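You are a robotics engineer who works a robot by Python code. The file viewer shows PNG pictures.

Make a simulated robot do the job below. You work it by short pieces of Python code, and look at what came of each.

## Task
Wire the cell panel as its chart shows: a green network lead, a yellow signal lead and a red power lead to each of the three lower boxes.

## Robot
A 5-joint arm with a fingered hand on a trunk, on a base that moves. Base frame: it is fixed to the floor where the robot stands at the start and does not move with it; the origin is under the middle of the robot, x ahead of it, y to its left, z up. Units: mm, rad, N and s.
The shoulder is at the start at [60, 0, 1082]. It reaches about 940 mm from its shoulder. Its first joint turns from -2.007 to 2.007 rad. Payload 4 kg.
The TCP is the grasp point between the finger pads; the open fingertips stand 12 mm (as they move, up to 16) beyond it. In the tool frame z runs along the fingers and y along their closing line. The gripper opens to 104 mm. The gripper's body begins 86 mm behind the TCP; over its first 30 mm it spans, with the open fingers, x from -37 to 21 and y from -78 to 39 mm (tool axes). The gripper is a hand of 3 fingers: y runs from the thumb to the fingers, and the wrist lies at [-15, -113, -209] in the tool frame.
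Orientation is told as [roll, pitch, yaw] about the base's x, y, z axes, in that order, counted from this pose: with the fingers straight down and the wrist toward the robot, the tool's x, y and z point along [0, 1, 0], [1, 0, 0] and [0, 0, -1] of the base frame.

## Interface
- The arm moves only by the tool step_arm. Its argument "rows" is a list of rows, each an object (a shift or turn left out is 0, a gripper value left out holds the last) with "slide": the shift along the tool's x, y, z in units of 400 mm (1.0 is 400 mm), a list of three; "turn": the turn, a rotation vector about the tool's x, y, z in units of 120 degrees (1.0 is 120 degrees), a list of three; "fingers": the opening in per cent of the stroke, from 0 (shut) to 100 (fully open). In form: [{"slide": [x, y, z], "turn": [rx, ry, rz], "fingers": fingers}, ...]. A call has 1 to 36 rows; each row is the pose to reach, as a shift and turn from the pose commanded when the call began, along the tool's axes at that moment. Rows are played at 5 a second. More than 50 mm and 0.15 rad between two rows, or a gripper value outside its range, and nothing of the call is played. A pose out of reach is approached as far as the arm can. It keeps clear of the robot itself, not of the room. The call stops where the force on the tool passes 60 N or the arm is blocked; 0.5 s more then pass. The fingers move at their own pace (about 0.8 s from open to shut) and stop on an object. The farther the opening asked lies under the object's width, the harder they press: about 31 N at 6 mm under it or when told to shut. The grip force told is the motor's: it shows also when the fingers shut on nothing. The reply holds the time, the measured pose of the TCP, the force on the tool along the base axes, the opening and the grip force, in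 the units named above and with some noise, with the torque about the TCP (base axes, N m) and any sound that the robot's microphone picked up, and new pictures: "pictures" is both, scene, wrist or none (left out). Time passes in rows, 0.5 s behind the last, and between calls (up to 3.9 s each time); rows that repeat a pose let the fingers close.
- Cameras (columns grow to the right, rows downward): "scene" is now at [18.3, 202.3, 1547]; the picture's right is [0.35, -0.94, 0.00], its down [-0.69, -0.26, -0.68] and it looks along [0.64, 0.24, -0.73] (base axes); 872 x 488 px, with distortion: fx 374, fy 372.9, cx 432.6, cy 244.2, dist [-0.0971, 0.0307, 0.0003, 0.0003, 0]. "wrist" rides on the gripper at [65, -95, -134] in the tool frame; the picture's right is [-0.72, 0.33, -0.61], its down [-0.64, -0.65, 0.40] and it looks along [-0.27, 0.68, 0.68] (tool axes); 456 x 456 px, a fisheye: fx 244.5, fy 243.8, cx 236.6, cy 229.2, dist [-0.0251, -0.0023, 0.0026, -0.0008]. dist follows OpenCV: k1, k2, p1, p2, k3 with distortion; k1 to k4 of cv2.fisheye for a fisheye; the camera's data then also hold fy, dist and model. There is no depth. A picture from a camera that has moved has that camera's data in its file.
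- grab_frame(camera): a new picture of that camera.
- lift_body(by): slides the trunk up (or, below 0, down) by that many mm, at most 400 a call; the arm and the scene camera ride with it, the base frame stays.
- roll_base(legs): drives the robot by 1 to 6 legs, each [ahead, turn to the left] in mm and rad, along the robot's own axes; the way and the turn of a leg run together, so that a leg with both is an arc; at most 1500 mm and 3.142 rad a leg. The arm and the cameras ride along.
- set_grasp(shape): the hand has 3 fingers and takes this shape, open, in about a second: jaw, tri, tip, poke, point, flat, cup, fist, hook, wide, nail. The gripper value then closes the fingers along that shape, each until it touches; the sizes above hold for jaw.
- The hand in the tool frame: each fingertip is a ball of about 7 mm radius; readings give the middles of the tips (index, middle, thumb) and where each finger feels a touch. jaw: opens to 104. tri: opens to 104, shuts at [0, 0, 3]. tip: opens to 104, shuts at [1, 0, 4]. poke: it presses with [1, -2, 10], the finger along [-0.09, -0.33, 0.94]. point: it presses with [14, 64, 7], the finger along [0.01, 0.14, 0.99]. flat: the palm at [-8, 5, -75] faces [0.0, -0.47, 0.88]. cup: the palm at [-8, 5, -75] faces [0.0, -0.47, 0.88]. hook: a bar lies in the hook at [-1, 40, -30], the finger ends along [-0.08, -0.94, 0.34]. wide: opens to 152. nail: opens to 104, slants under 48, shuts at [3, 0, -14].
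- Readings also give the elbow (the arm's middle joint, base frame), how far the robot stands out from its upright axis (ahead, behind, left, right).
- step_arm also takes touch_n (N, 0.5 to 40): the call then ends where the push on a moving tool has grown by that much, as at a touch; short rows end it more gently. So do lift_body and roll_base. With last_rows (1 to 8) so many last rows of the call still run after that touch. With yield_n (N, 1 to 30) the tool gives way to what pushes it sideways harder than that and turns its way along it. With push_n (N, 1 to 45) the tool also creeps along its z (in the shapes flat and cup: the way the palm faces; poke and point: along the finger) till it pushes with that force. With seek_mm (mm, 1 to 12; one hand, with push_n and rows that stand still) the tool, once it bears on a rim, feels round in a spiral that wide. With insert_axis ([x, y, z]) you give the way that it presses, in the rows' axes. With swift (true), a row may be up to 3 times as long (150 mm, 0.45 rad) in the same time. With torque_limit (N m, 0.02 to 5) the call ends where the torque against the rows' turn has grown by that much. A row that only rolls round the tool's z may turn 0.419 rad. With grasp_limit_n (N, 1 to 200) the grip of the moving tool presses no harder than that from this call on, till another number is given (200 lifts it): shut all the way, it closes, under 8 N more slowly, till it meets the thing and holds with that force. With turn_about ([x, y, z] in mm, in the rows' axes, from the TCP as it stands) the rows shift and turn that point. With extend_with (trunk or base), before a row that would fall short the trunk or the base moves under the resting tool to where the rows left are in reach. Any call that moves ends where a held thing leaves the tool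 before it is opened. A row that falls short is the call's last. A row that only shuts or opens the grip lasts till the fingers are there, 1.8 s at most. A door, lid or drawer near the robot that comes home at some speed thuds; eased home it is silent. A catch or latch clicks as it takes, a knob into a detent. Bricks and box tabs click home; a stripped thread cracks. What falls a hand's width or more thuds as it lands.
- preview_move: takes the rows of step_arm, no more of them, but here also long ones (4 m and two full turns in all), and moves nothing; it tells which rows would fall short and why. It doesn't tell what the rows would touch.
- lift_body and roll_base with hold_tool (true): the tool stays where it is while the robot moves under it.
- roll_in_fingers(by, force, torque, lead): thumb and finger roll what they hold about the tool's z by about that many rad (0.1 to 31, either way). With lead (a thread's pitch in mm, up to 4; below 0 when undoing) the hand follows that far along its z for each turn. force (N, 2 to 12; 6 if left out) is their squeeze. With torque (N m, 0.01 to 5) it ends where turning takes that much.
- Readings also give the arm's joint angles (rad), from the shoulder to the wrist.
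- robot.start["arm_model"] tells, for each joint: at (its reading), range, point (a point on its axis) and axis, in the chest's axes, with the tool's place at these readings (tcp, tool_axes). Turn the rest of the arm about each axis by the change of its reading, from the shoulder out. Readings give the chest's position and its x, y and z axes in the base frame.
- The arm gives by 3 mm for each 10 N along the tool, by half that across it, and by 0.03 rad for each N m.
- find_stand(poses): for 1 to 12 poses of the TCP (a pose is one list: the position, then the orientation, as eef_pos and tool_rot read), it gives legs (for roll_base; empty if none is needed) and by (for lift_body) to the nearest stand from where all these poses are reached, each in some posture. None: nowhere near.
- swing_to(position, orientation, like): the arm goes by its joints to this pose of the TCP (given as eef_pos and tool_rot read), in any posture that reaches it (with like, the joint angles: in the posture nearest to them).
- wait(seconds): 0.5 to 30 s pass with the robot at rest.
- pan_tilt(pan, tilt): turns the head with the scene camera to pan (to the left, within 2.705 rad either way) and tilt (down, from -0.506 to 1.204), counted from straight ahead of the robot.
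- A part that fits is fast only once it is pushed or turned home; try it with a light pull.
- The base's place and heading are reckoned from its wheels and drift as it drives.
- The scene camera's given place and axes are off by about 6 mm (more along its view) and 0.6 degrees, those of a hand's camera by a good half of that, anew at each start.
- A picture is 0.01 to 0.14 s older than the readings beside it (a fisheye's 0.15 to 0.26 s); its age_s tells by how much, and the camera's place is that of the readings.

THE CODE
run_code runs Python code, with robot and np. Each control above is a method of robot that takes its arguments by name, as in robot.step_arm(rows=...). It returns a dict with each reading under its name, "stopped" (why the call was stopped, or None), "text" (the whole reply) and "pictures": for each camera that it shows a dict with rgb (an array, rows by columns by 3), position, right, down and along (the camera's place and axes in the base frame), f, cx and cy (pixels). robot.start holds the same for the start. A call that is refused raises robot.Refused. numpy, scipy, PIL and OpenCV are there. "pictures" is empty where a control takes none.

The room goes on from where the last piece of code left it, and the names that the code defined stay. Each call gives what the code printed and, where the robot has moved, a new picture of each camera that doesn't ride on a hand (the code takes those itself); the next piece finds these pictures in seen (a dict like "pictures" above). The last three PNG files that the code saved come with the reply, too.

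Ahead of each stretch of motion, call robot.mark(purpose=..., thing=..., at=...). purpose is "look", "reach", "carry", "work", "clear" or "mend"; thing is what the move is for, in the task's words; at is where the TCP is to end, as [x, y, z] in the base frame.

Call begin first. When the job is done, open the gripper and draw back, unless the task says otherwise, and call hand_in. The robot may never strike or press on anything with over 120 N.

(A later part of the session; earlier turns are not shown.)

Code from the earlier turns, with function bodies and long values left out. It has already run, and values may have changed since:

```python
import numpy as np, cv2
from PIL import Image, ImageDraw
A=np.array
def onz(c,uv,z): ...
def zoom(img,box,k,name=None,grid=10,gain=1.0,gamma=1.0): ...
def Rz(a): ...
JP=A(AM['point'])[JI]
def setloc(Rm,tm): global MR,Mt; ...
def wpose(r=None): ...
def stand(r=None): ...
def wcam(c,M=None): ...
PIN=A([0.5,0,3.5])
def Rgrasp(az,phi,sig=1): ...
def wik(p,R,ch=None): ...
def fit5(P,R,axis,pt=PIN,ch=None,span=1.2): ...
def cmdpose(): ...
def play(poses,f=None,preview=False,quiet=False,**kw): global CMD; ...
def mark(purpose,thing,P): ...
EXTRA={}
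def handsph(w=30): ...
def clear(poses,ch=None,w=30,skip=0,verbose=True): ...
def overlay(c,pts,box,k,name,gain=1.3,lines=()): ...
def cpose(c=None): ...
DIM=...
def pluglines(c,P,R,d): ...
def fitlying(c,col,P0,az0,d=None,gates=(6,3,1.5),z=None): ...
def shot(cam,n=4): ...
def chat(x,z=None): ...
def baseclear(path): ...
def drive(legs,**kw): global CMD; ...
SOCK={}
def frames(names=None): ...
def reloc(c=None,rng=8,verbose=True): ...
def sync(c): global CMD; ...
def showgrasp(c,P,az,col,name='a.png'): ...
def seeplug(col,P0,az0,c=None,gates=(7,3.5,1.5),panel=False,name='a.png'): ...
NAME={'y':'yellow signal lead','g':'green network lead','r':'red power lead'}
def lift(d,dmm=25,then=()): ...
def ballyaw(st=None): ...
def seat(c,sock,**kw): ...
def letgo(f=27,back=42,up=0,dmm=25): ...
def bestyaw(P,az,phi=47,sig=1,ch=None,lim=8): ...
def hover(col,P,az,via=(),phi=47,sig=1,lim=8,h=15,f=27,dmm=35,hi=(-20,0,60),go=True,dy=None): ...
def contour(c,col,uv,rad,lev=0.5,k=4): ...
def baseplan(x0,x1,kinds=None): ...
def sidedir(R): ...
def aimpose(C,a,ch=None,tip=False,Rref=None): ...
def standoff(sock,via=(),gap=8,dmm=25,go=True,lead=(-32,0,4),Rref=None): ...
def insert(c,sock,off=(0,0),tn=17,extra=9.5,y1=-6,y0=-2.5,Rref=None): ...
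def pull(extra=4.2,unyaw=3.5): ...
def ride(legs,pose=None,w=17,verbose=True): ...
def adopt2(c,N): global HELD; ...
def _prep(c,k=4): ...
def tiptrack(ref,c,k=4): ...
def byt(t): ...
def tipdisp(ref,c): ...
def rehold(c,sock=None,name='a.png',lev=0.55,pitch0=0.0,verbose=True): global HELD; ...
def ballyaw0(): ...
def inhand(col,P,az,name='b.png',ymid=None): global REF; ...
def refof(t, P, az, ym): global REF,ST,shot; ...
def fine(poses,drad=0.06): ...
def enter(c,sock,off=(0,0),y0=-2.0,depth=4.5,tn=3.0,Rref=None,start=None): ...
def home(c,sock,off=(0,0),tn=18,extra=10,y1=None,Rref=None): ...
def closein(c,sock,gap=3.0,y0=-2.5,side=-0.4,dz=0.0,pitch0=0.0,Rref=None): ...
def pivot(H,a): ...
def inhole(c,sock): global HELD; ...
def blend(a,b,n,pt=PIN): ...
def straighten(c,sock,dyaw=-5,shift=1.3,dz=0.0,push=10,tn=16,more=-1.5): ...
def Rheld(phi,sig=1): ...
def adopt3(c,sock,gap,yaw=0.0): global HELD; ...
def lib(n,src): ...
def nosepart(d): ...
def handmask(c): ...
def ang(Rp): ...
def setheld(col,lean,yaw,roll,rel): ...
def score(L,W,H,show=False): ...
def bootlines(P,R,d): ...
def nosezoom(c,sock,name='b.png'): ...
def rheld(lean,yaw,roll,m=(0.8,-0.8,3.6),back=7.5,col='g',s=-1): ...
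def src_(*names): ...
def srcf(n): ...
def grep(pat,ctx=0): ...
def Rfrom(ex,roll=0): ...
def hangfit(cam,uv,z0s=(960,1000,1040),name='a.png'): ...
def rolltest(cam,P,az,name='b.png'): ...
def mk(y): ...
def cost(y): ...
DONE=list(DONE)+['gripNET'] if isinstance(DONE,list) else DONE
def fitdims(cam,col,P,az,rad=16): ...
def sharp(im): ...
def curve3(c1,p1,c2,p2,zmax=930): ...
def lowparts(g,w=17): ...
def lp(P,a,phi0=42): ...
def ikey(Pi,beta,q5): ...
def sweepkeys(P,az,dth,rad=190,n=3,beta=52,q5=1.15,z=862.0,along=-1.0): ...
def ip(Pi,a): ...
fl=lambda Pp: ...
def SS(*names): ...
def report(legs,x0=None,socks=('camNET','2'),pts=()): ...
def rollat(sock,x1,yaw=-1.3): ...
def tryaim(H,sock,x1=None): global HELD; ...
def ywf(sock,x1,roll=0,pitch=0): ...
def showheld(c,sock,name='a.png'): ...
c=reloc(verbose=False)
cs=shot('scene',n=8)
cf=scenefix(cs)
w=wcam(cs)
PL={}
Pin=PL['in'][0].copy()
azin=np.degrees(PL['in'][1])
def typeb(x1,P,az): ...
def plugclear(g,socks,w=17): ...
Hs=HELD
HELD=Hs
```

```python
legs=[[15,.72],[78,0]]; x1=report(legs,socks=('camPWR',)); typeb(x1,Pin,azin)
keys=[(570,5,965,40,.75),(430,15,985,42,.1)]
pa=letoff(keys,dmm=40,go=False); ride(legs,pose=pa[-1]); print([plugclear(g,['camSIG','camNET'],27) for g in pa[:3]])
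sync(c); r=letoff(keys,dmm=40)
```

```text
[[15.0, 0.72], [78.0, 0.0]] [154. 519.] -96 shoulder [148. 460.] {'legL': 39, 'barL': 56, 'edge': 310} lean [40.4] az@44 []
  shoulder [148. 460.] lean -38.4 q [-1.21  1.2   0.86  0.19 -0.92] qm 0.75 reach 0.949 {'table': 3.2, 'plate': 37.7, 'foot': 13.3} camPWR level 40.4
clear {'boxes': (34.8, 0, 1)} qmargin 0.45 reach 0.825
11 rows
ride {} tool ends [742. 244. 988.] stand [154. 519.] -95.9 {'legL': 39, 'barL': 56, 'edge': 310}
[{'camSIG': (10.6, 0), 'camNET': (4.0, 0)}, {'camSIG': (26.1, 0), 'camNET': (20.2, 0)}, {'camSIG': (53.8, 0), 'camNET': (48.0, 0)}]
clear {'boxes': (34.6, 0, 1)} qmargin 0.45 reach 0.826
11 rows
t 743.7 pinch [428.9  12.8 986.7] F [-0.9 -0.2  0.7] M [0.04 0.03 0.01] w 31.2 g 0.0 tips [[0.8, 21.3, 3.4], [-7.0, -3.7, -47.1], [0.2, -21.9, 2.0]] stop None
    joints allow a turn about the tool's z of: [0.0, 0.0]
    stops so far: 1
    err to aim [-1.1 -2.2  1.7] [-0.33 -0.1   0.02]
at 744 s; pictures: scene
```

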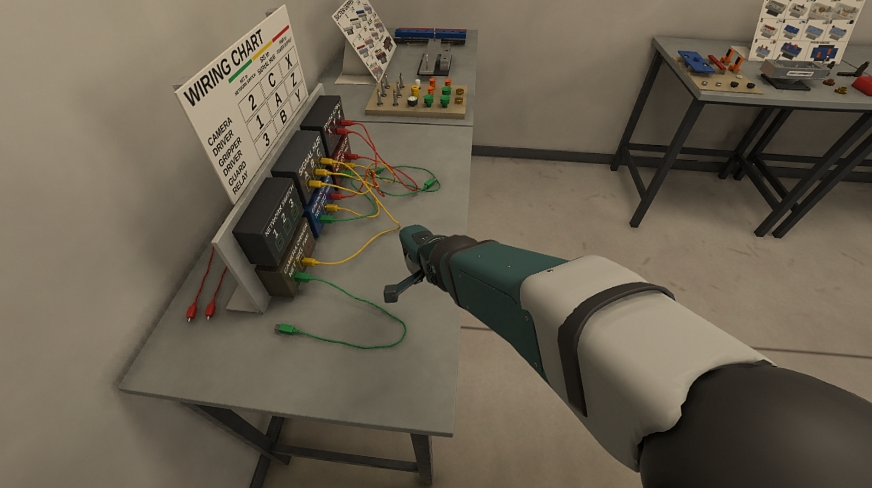

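```python
cs=shot('scene',n=12); CSL=cs; zoom(cs,(310,115,450,240),11,'b.png',gain=1.5)
mark('reach',NAME['r'],Pin); r=drive(legs); c=reloc(rng=25); print(stand()); typeb(stand(),Pin,azin)
Image.fromarray(np.clip(c['rgb'],0,255).astype('uint8')).resize((912,912),Image.LANCZOS).save('a.png')
```

```text
t 746.9 pinch [736.9 236.6 985.9] F [0.2 0.1 0.2] M [ 0.   -0.01 -0.02] w 31.2 g 0.0 tips [[0.8, 21.3, 3.4], [-7.0, -3.7, -47.1], [0.2, -21.9, 2.0]] stop None
    stops so far: 1
stand [152.015 520.573  -1.689] wanted [151.566 519.175  -1.675]
numpy/_core/fromnumeric.py:3860: RuntimeWarning: Mean of empty slice.
  return _methods._mean(a, axis=axis, dtype=dtype,
panel n 0 med px nan shift [0. 0. 0.] rot [0. 0. 0.] sd [30. 30. 30.]
[152.015 520.573  -1.689]
  shoulder [145. 461.] lean -38.4 q [-1.22  1.21  0.83  0.2  -0.92] qm 0.73 reach 0.953 {'table': 3.2, 'plate': 37.7, 'foot': 13.3} camPWR level 40.6
at 747 s; pictures: scene, b.png, a.png
```

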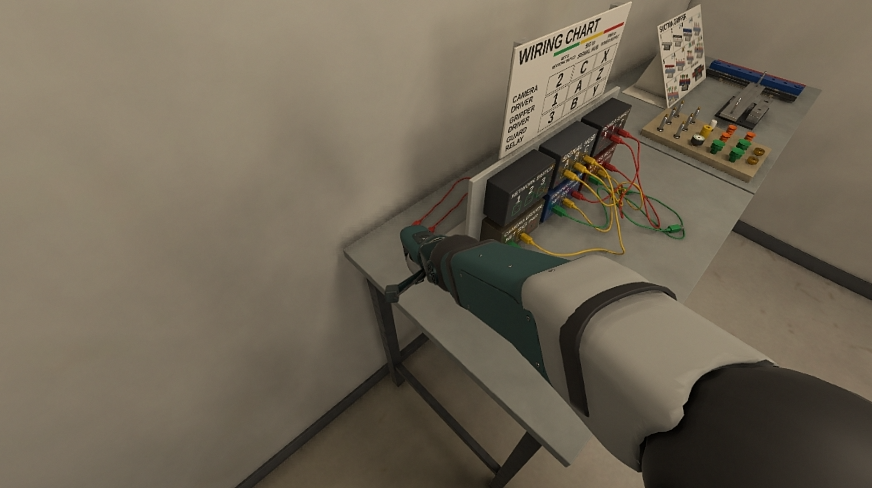

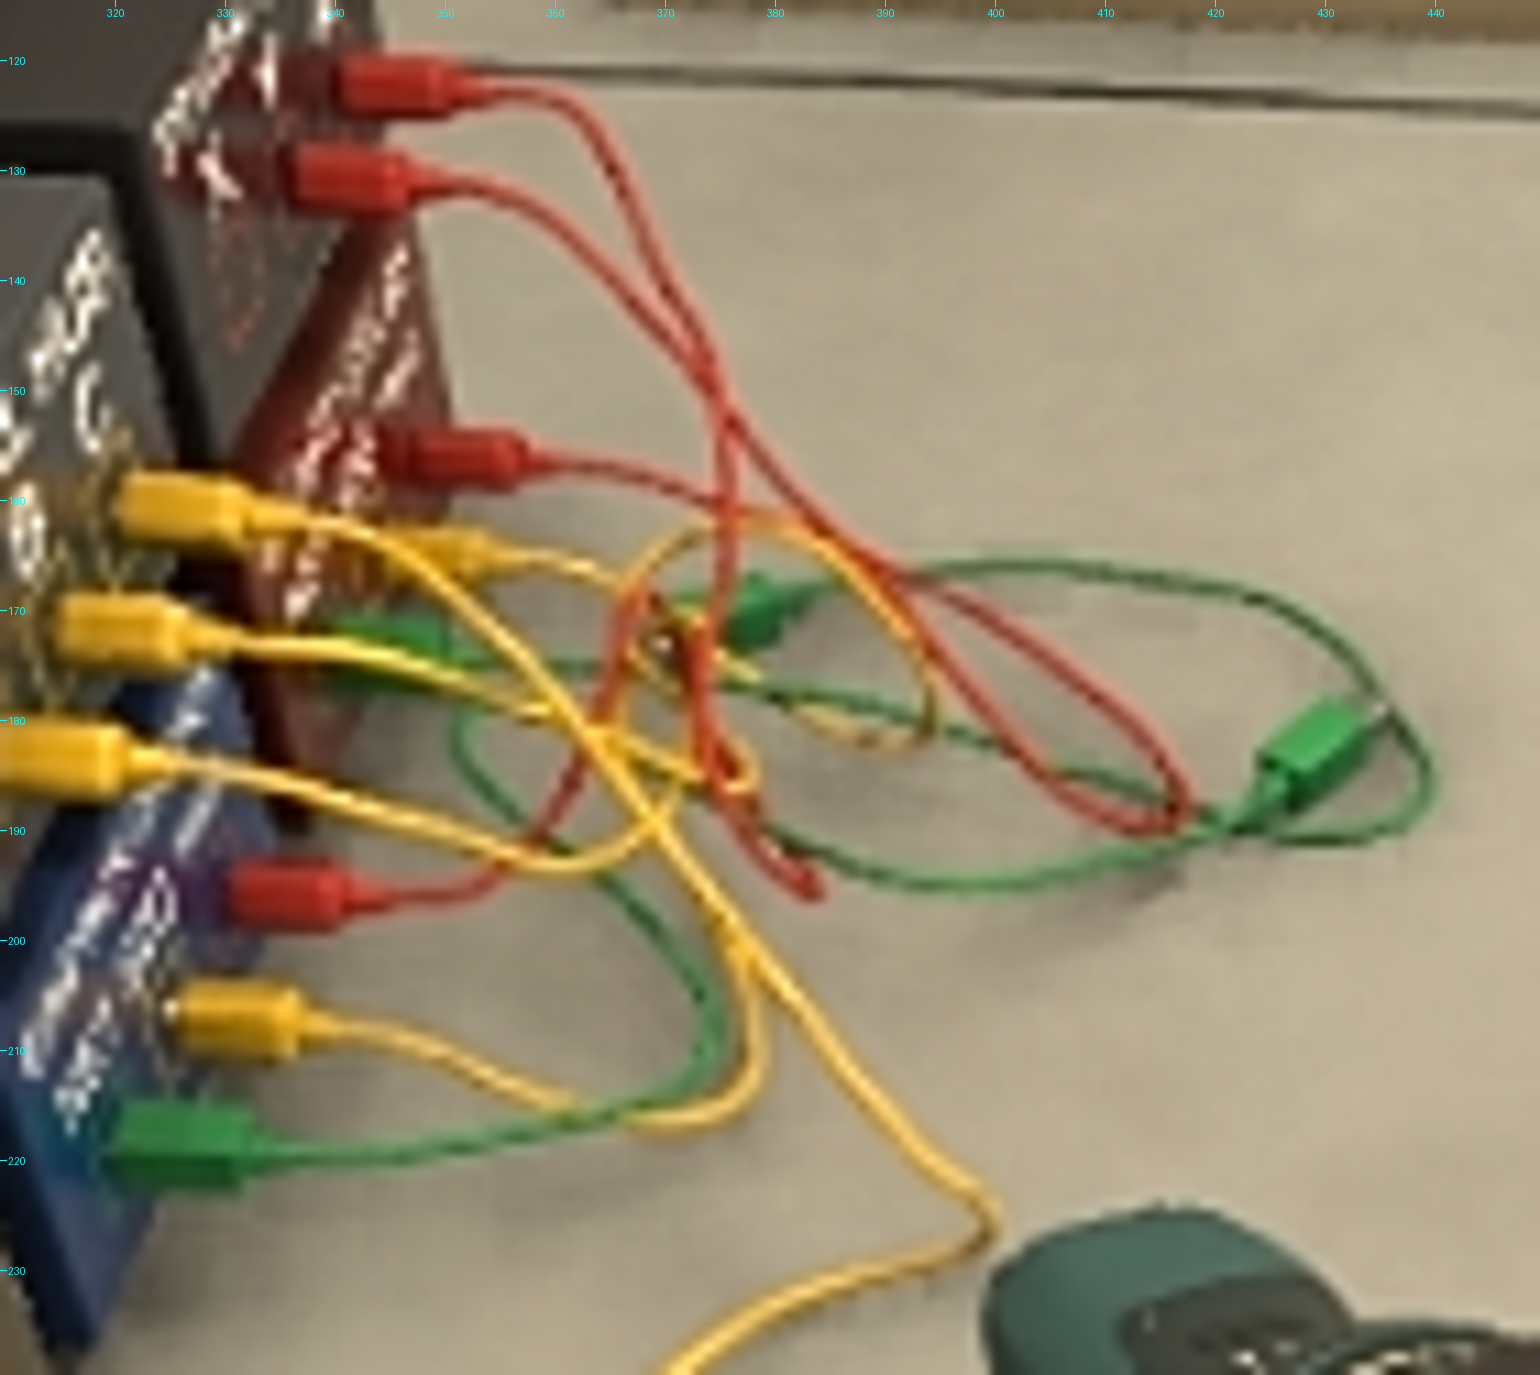

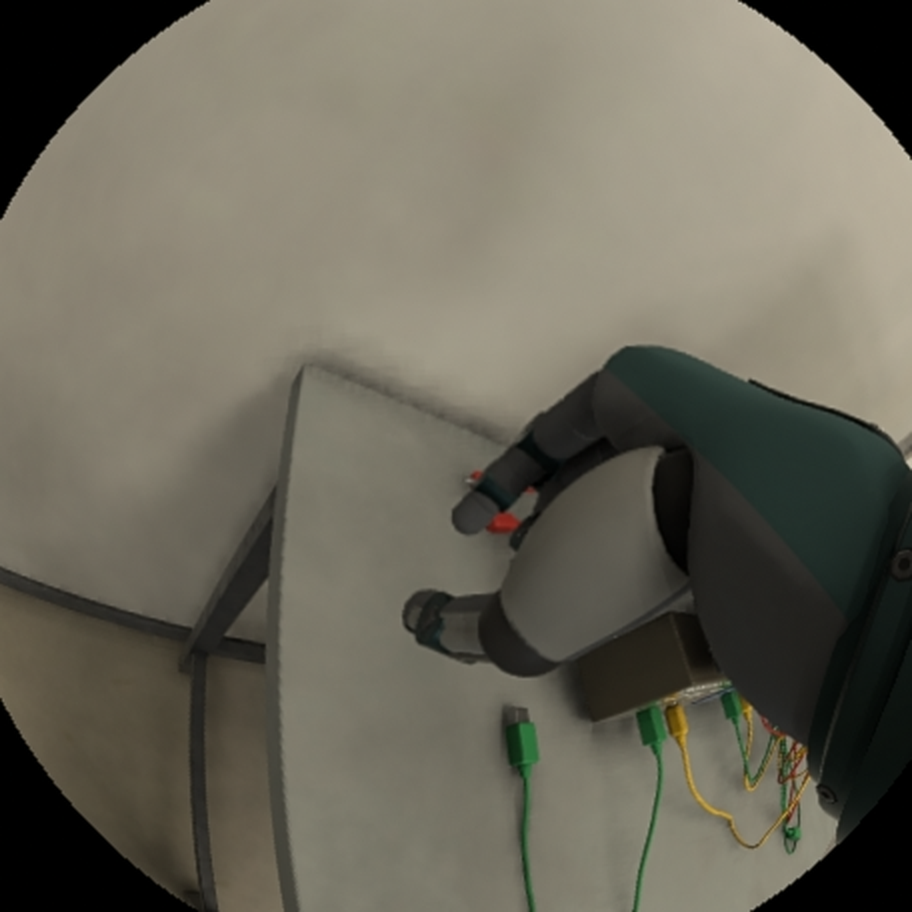

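```python
cs=shot('scene',n=8); bothloc([cs]); w=wcam(cs)
overlay(w,[],(400,130,640,290),6,'b.png',lines=sum([pluglines(w,PL[k][0],Rz(PL[k][1]),DIM['r']) for k in ('in','out')],[])+frames(list(SOCK))+[A([[842,62,850],[750,62,850],[750,62,1085]]),A([[691,24,865],[691,24,950]])],gain=1.5)
cw=wcam(shot('wrist')); overlay(cw,[],(200,200,360,400),5,'a.png',lines=sum([pluglines(cw,PL[k][0],Rz(PL[k][1]),DIM['r']) for k in ('in','out')],[])+boxlines(PL['g'][0],Rz(PL['g'][1]),DIM['g']),gain=1.4)
print(key5().round(2)); g=lp(Pin+[0,0,17],azin,-40); print(key5(g).round(2),leanof(g[1],1))
pa=comedown('r',Pin,azin,via=[(830,150,935,40,-.6)],phi0=-40,go=False,dyaw=0,back=-2,dmm=28)
```

```text
panel seen off by [-26.5 -23.1] turn -0.50 score 3.8
stand [171.752 539.136  -1.68 ]
[759.12 260.29 985.92  41.74   0.09]
[874.77  70.84 876.5   36.93  -0.97] -41.208740747931124
clear {'table': (19.7, 11, 0), 'plate': (42.9, 11, 15), 'foot': (21.7, 11, 1)} qmargin 0.66 reach 0.931
12 rows; lean -41.2
at 747 s; pictures: b.png, a.png
```

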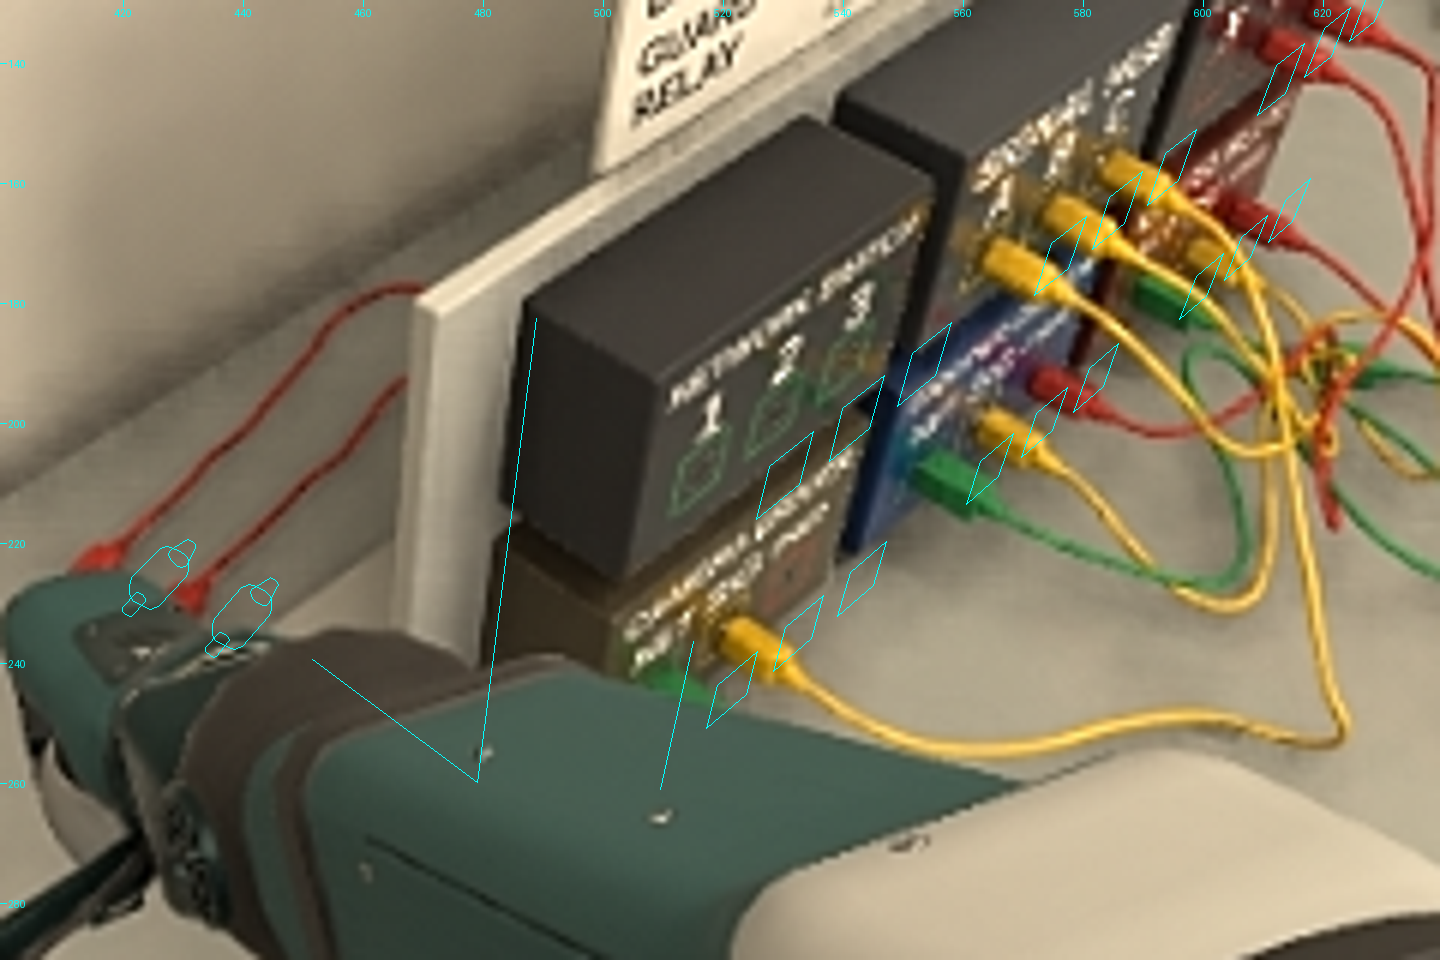

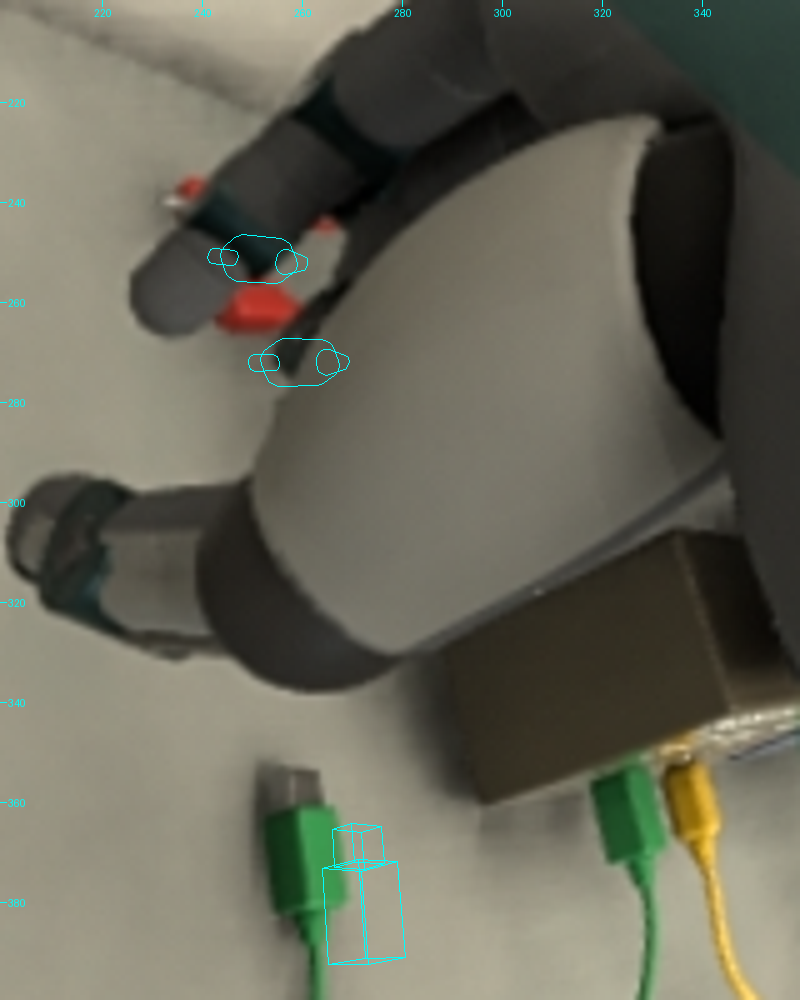

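```python
setloc(*c['M']); print(stand()); w=wcam(cs)
seat=lambda cm,s,col:(boxlines(SOCK[s]+[-14.9,0,0],np.eye(3),DIM['g']) if col=='g' else pluglines(cm,SOCK[s]+[-DIM[col]['L']/2,0,0],np.eye(3),DIM[col]))
overlay(w,[],(400,130,640,290),6,'b.png',lines=sum([pluglines(w,PL[k][0],Rz(PL[k][1]),DIM['r']) for k in ('in','out')],[])+frames(['1','2','3','camPWR','X'])+seat(w,'camSIG','y')+seat(w,'A','y')+seat(w,'Y','r')+[A([[842,62,850],[750,62,850],[750,62,1085]])],gain=1.5)
cw=wcam(shot('wrist')); overlay(cw,[],(200,200,360,400),5,'a.png',lines=sum([pluglines(cw,PL[k][0],Rz(PL[k][1]),DIM['r']) for k in ('in','out')],[])+boxlines(PL['g'][0],Rz(PL['g'][1]),DIM['g'])+seat(cw,'camNET','g')+seat(cw,'camSIG','y'),gain=1.4)
```

```text
[152.015 520.573  -1.689]
at 747 s; pictures: b.png, a.png
```

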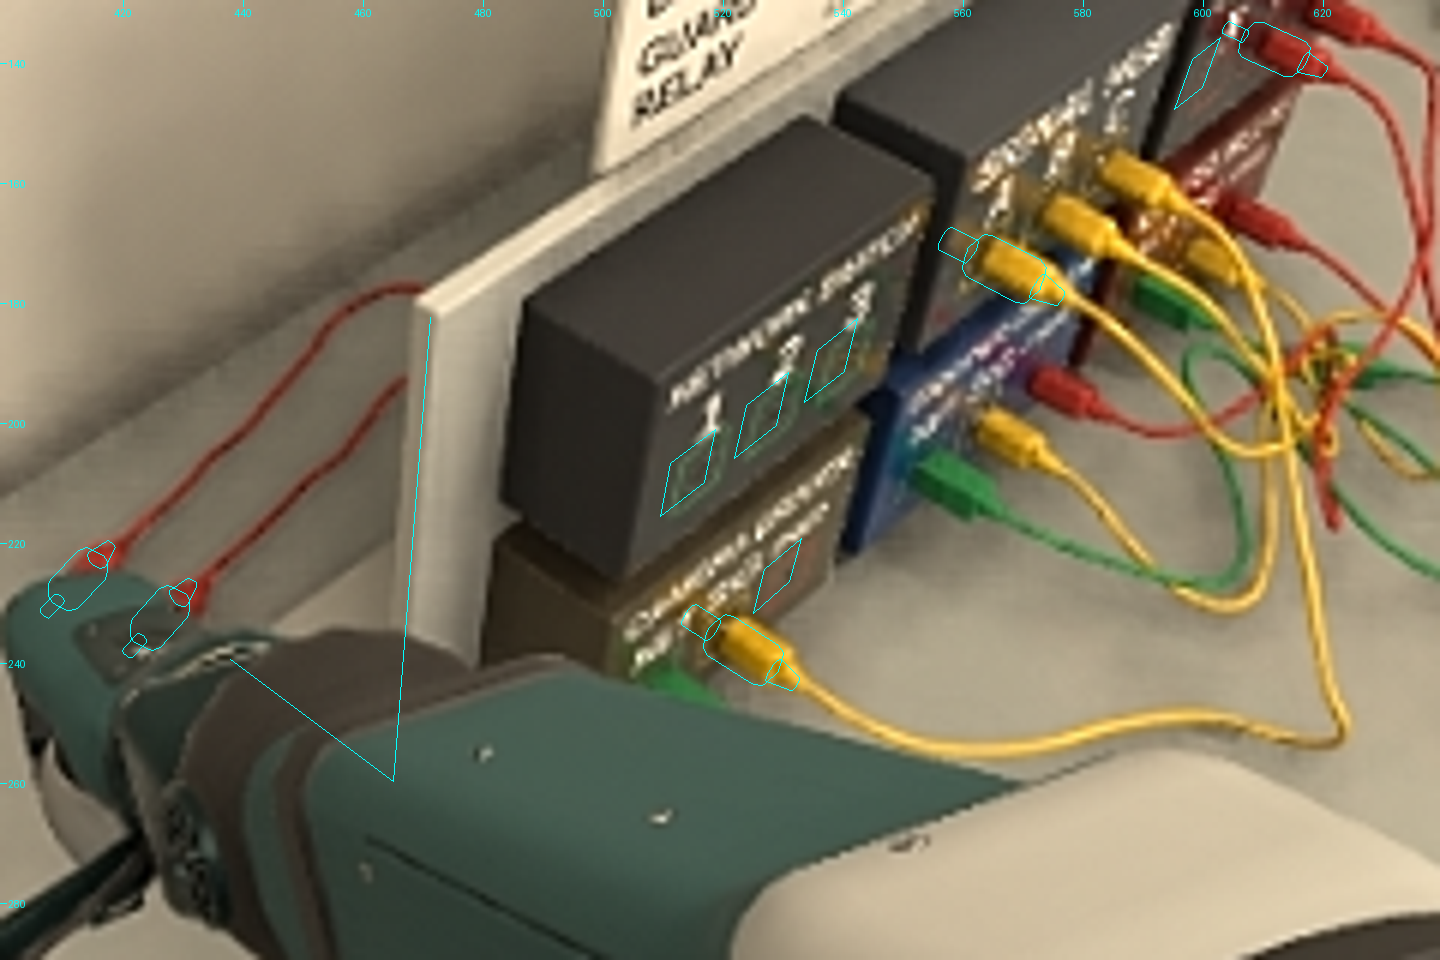

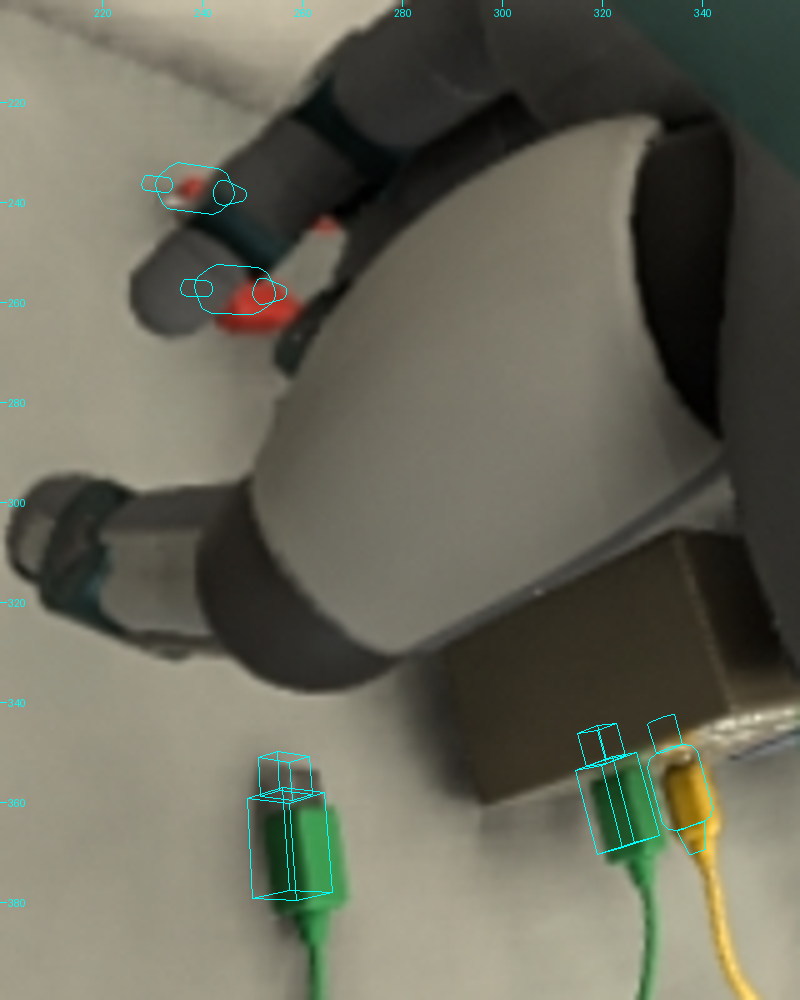

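```python
setloc(MR,Mt+[4,5,0]); Pin[2]=857.4
c,P,az=comedown('r',Pin,azin,via=[(825,160,938,40,-.6)],phi0=-40,dyaw=0,back=-4,dmm=28,h=22,panel=False)
```

```text
clear {'table': (23.7, 11, 0), 'plate': (40.2, 11, 15), 'foot': (24.5, 11, 1)} qmargin 0.66 reach 0.946
12 rows; lean -38.9
t 749.9 pinch [873.5  70.  882.4] F [-0.8 -0.   0.8] M [ 0.02 -0.03 -0.01] w 31.2 g 0.0 tips [[0.8, 21.3, 3.4], [-7.0, -3.7, -47.1], [0.2, -21.9, 2.0]] stop None
    joints allow a turn about the tool's z of: [0.0, 0.0]
    stops so far: 1
    err to aim [-0.8 -2.8  2.4] [-0.1   0.04 -0.28]
plug [874.6  71.7 857.4] az 101.7 n 118 e 0.29 pinch rel [-0.2  2.5 23.1] phi 39.0 hand az 102.5
at 750 s; pictures: scene, a.png
```

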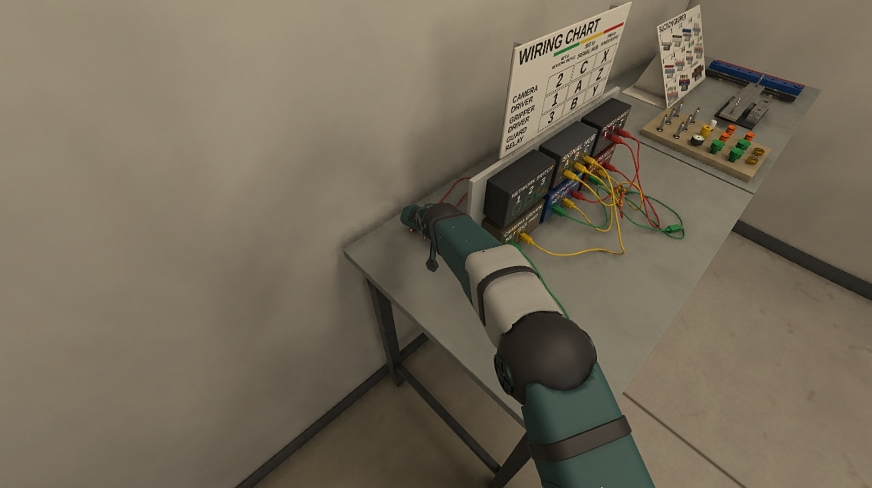

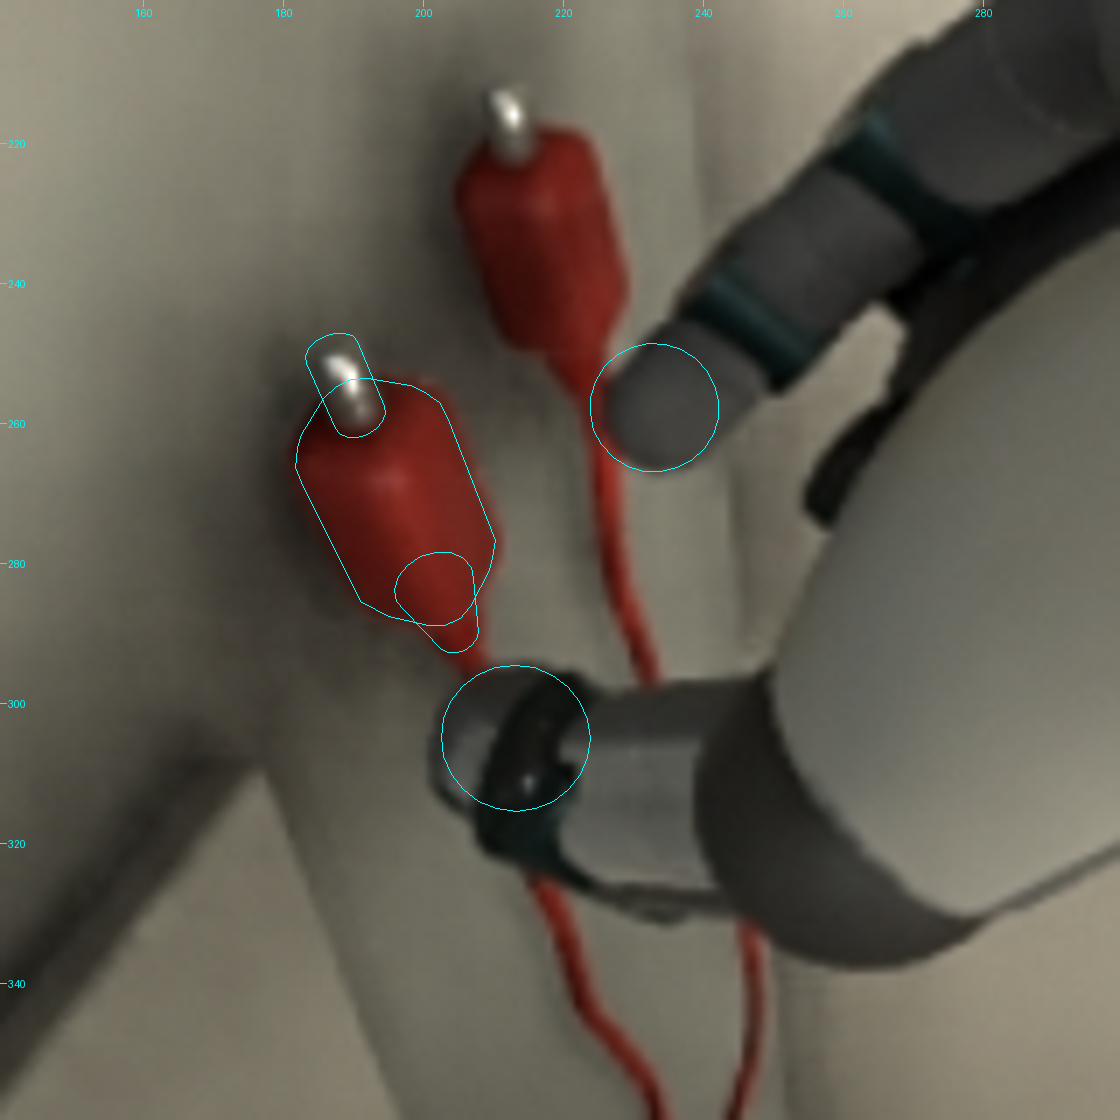

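```python
ok=descend(c,P,az,back=2.3,side=0.0,hyaw=np.radians(-.3)); print(ok)
c,P,az=seeplug('r',P,np.degrees(az),panel=False,spread=(0,),gates=(3,2,1.5))
```

```text
lean -> 38.5
t 752.1 pinch [877.7  71.2 862.4] F [0.3 0.3 0.5] M [ 0.03 -0.01  0.01] w 26.9 g 0.0 tips [[0.8, 21.3, 3.4], [-7.0, -3.7, -47.1], [-0.4, -22.3, 2.7]] stop stopped in row 9: the force on the tool changed by as much as was asked; the commanded pose now lies on the row's line, as far along as the tool got
    joints allow a turn about the tool's z of: [0.0, 0.0]
    stops so far: 1
    stopped in row 9: the force on the tool changed by as much as was asked; the commanded pose now lies on the row's line, as far along as the tool got
    err to aim [2.6 1.8 9.5] [-0.    0.18  0.29]
True
plug [876.3  68.6 857.4] az 101.1 n 85 e 0.36 pinch rel [ 1.2 -1.   4.6] phi 38.6 hand az 102.5
at 752 s; pictures: scene, a.png
```

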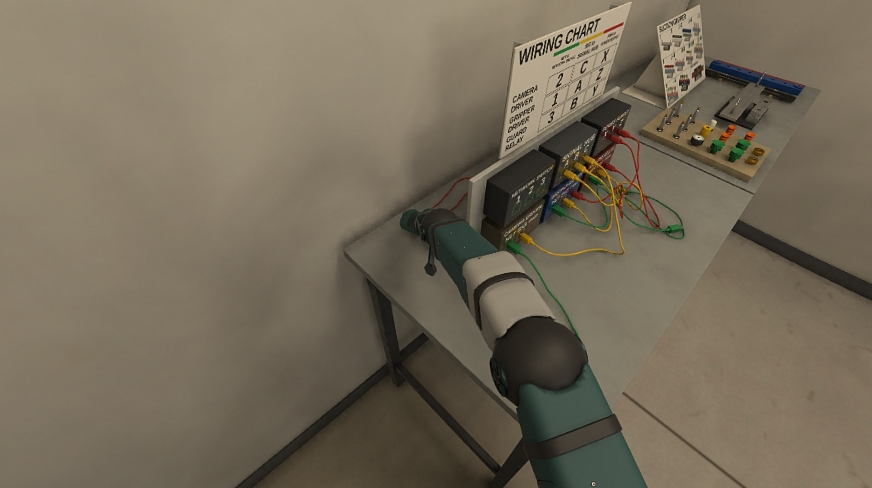

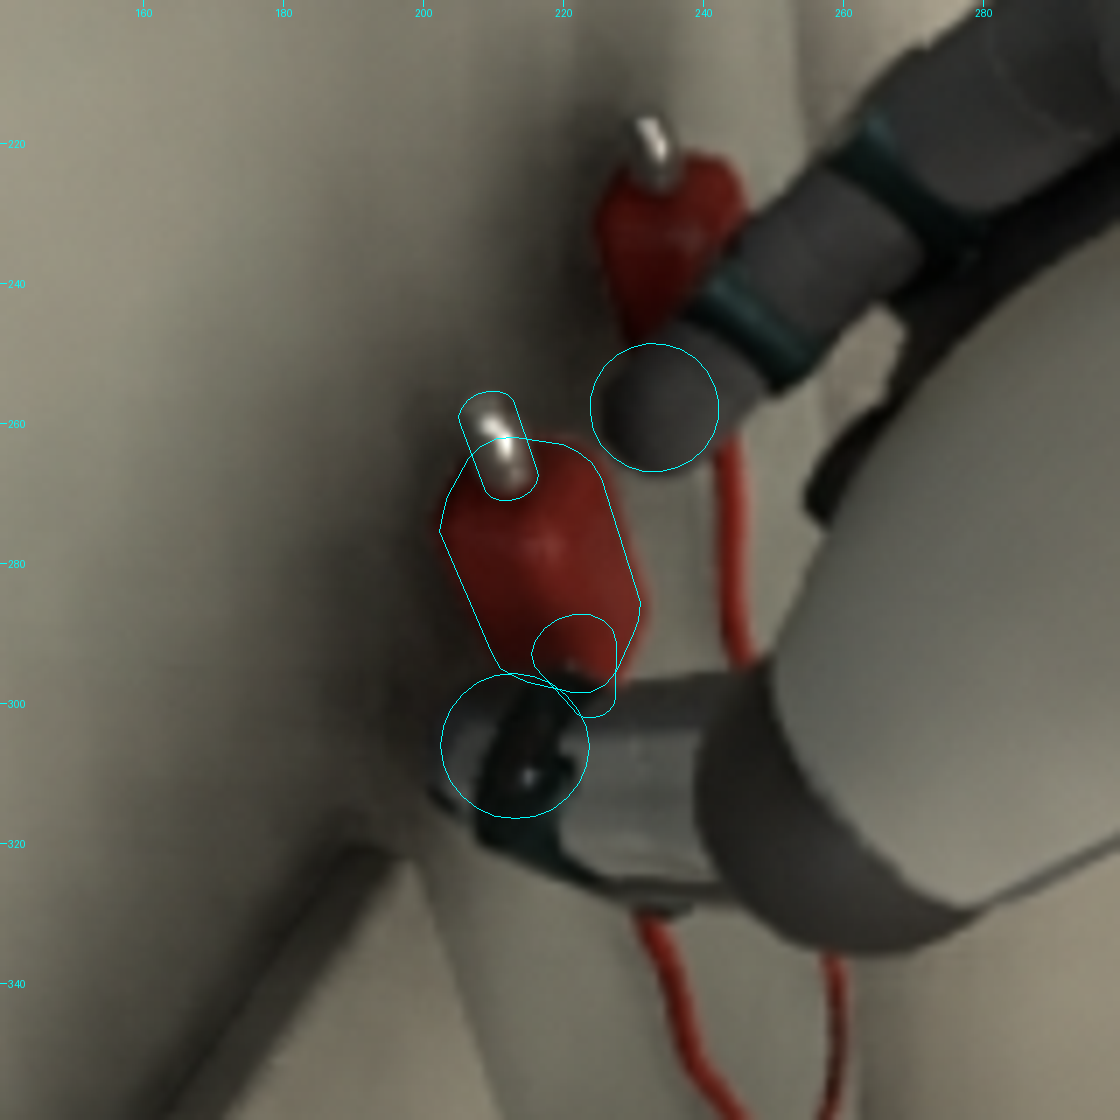

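```python
p,R=wpose(); dz=859.7-(p+R@PIN)[2]; print(dz); setloc(MR,Mt+[0,0,dz]); c,P,az=seeplug('r',P,np.degrees(az),panel=False,spread=(0,),gates=(5,3,1.5),name='b.png')
sync(c); p,R=cmdpose(); P0=p+R@PIN; T=P+Rz(az)@A([-2.0,0,0]); T[2]=P0[2]+.1; print((T-P0).round(1)); g=fit5(T,R,R[:,1])[:2]
r=play([g,g,g],f=[27,0,0],grasp_limit_n=6); c=shot('wrist'); c['fix']=wcam(c); c['tool']=cpose(c); p,R=c['tool']; HELD=dict(col='r',P=R.T@(P-p),R=R.T@Rz(az),by=0); print(heldinfo()); showgrasp(c,P,az,'r')
```

```text
-2.6635353365376204
plug [872.   72.2 857.4] az 101.5 n 87 e 0.27 pinch rel [-3.2 -4.5  2. ] phi 38.6 hand az 102.5
[-4.6  0.3  0.1]
t 754.4 pinch [873.1  71.9 858.9] F [-0.7 -0.5  0.5] M [-0.03 -0.01  0.01] w 12.5 g 6.0 tips [[0.8, 11.2, 4.1], [-7.9, -3.3, -57.8], [0.0, -15.3, 3.4]] stop None
    mean force: [-0.01, 0.09, 0.22]
    touch: [[1.5, 5.5, 4.1], -, [0.8, -10.1, 2.9]]
    joints allow a turn about the tool's z of: [0.0, 0.0]
    stops so far: 1
    err to aim [ 0.8  1.6 -0.6] [ 0.38  0.06 -0.02]
lean -38.7 yaw -1.0 roll 0.3 pinch rel [-0.1 -1.   1.2]
at 754 s; pictures: scene, b.png, a.png
```

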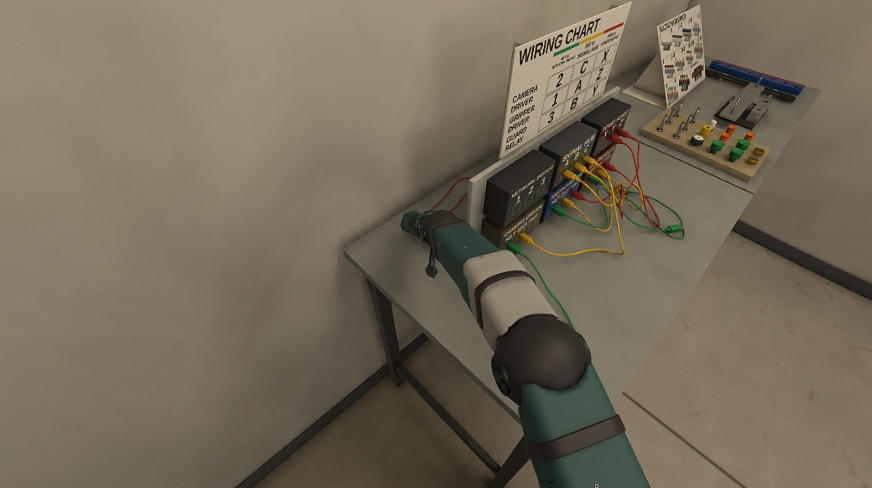

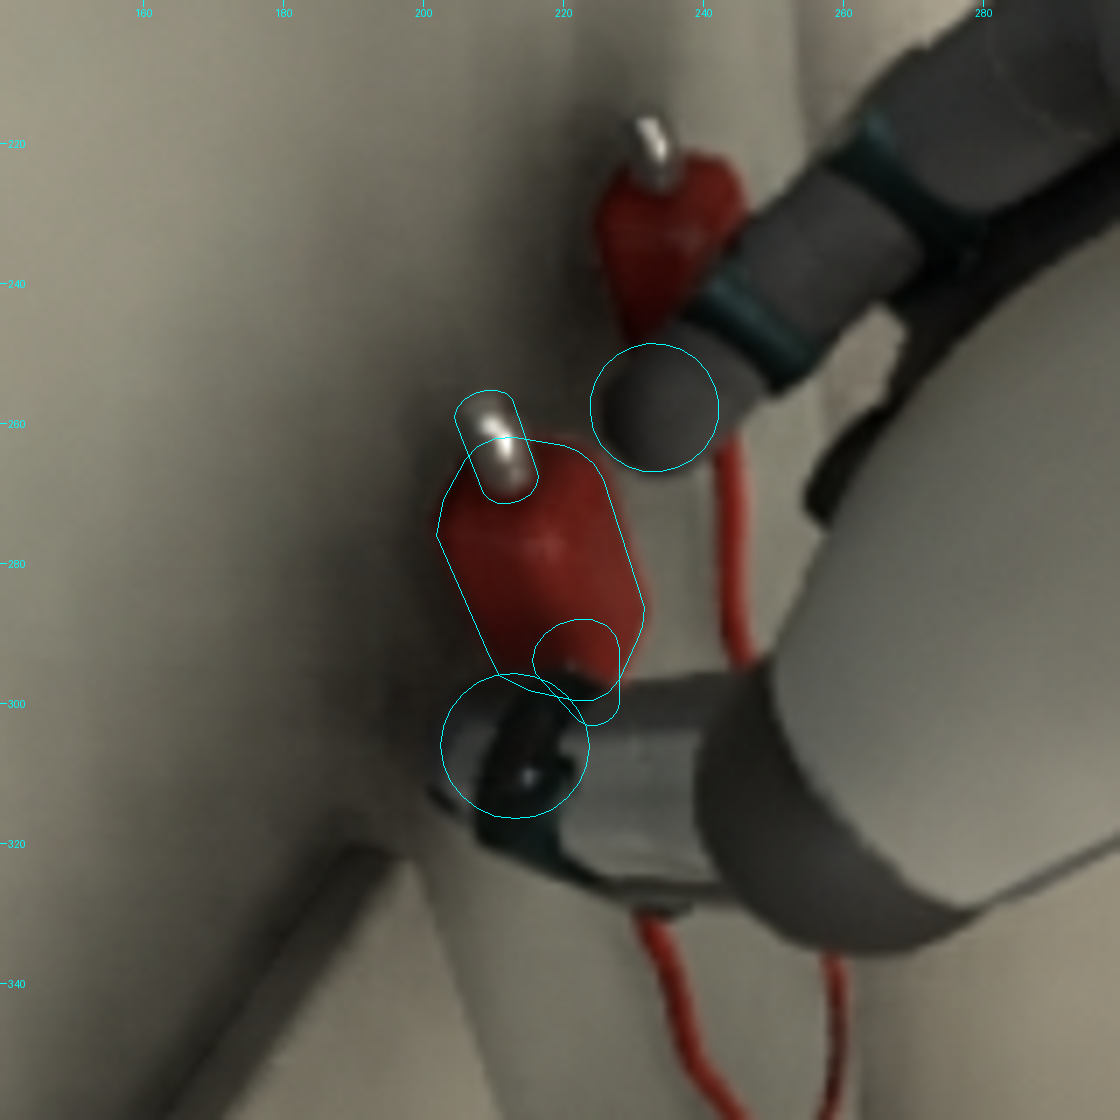

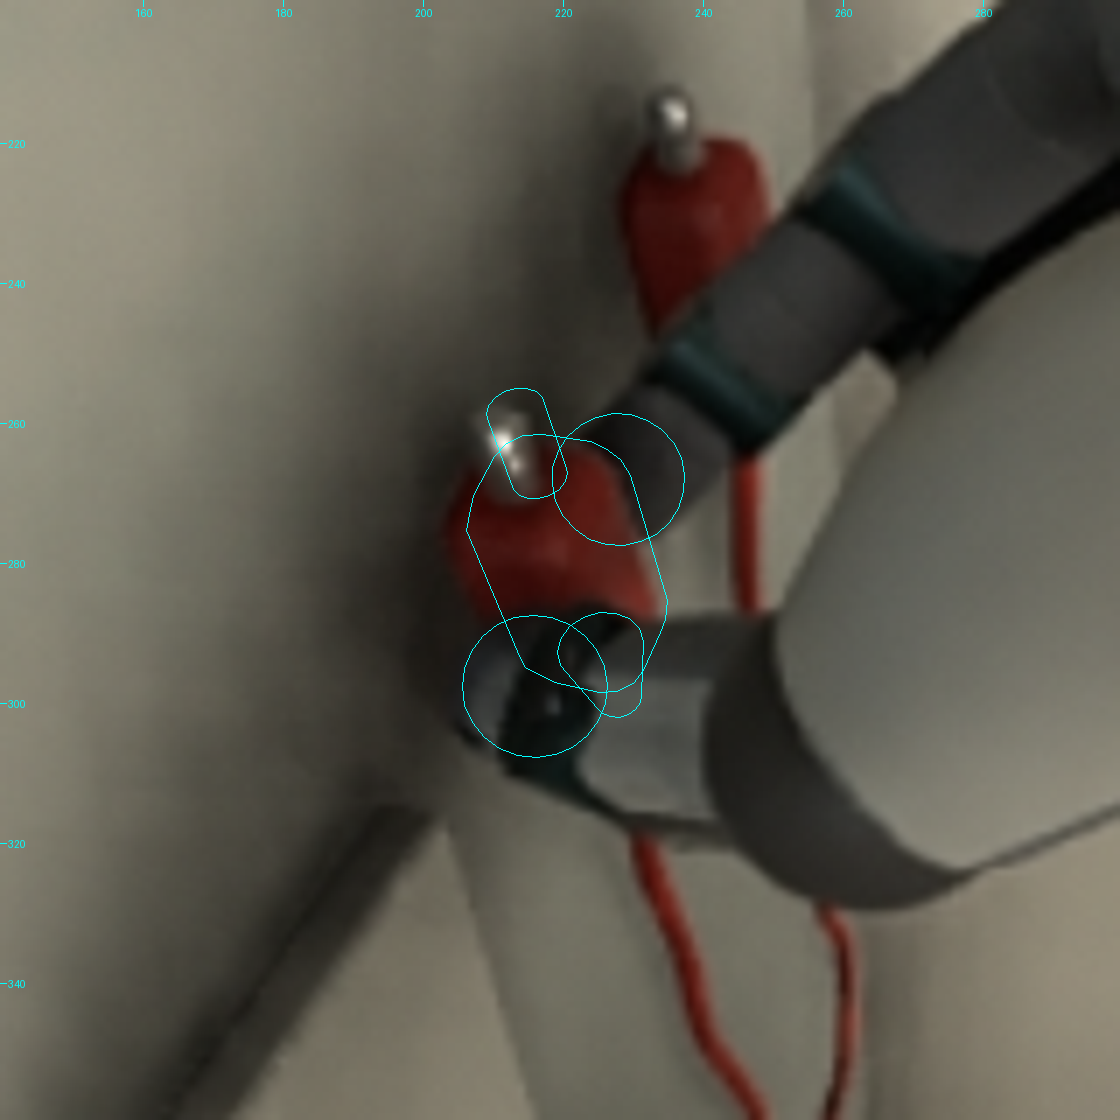

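```python
sync(c); pa,az1=flatpath([(866,102,862,-39),(846,160,862,-26),(812,198,861.5,10),(792,204,860.8,43)],102.0,dmm=20,drad=.115)
mark('carry',NAME['r'],pa[-1][0]); r=play(pa+pa[-1:],f=0)
c=shot('wrist'); c=shot('wrist'); Image.fromarray(np.clip(c['rgb'],0,255).astype('uint8')).resize((912,912),Image.LANCZOS).save('b.png'); zoom(c,(160,235,280,320),9,'a.png',gain=1.5)
```

```text
clear {'table': (3.4, 0, 1), 'plate': (44.7, 0, 15), 'foot': (17.3, 0, 1)} qmargin 0.67 reach 0.942
23 rows, az -> 22.2
t 759.6 pinch [791.2 203.5 861.8] F [-0.4  0.2 -0.5] M [ 0.02 -0.01 -0.01] w 11.4 g 6.1 tips [[1.4, 9.9, 2.7], [-7.9, -3.3, -57.9], [1.8, -12.5, 2.6]] stop None
    touch: [[0.3, 6.0, 3.3], -, [0.6, -9.8, 3.4]]
    joints allow a turn about the tool's z of: [0.0, 0.0]
    stops so far: 1
    err to aim [-0.8 -0.5  1. ] [ 0.15 -0.22 -0.18]
at 762 s; pictures: scene, b.png, a.png
```

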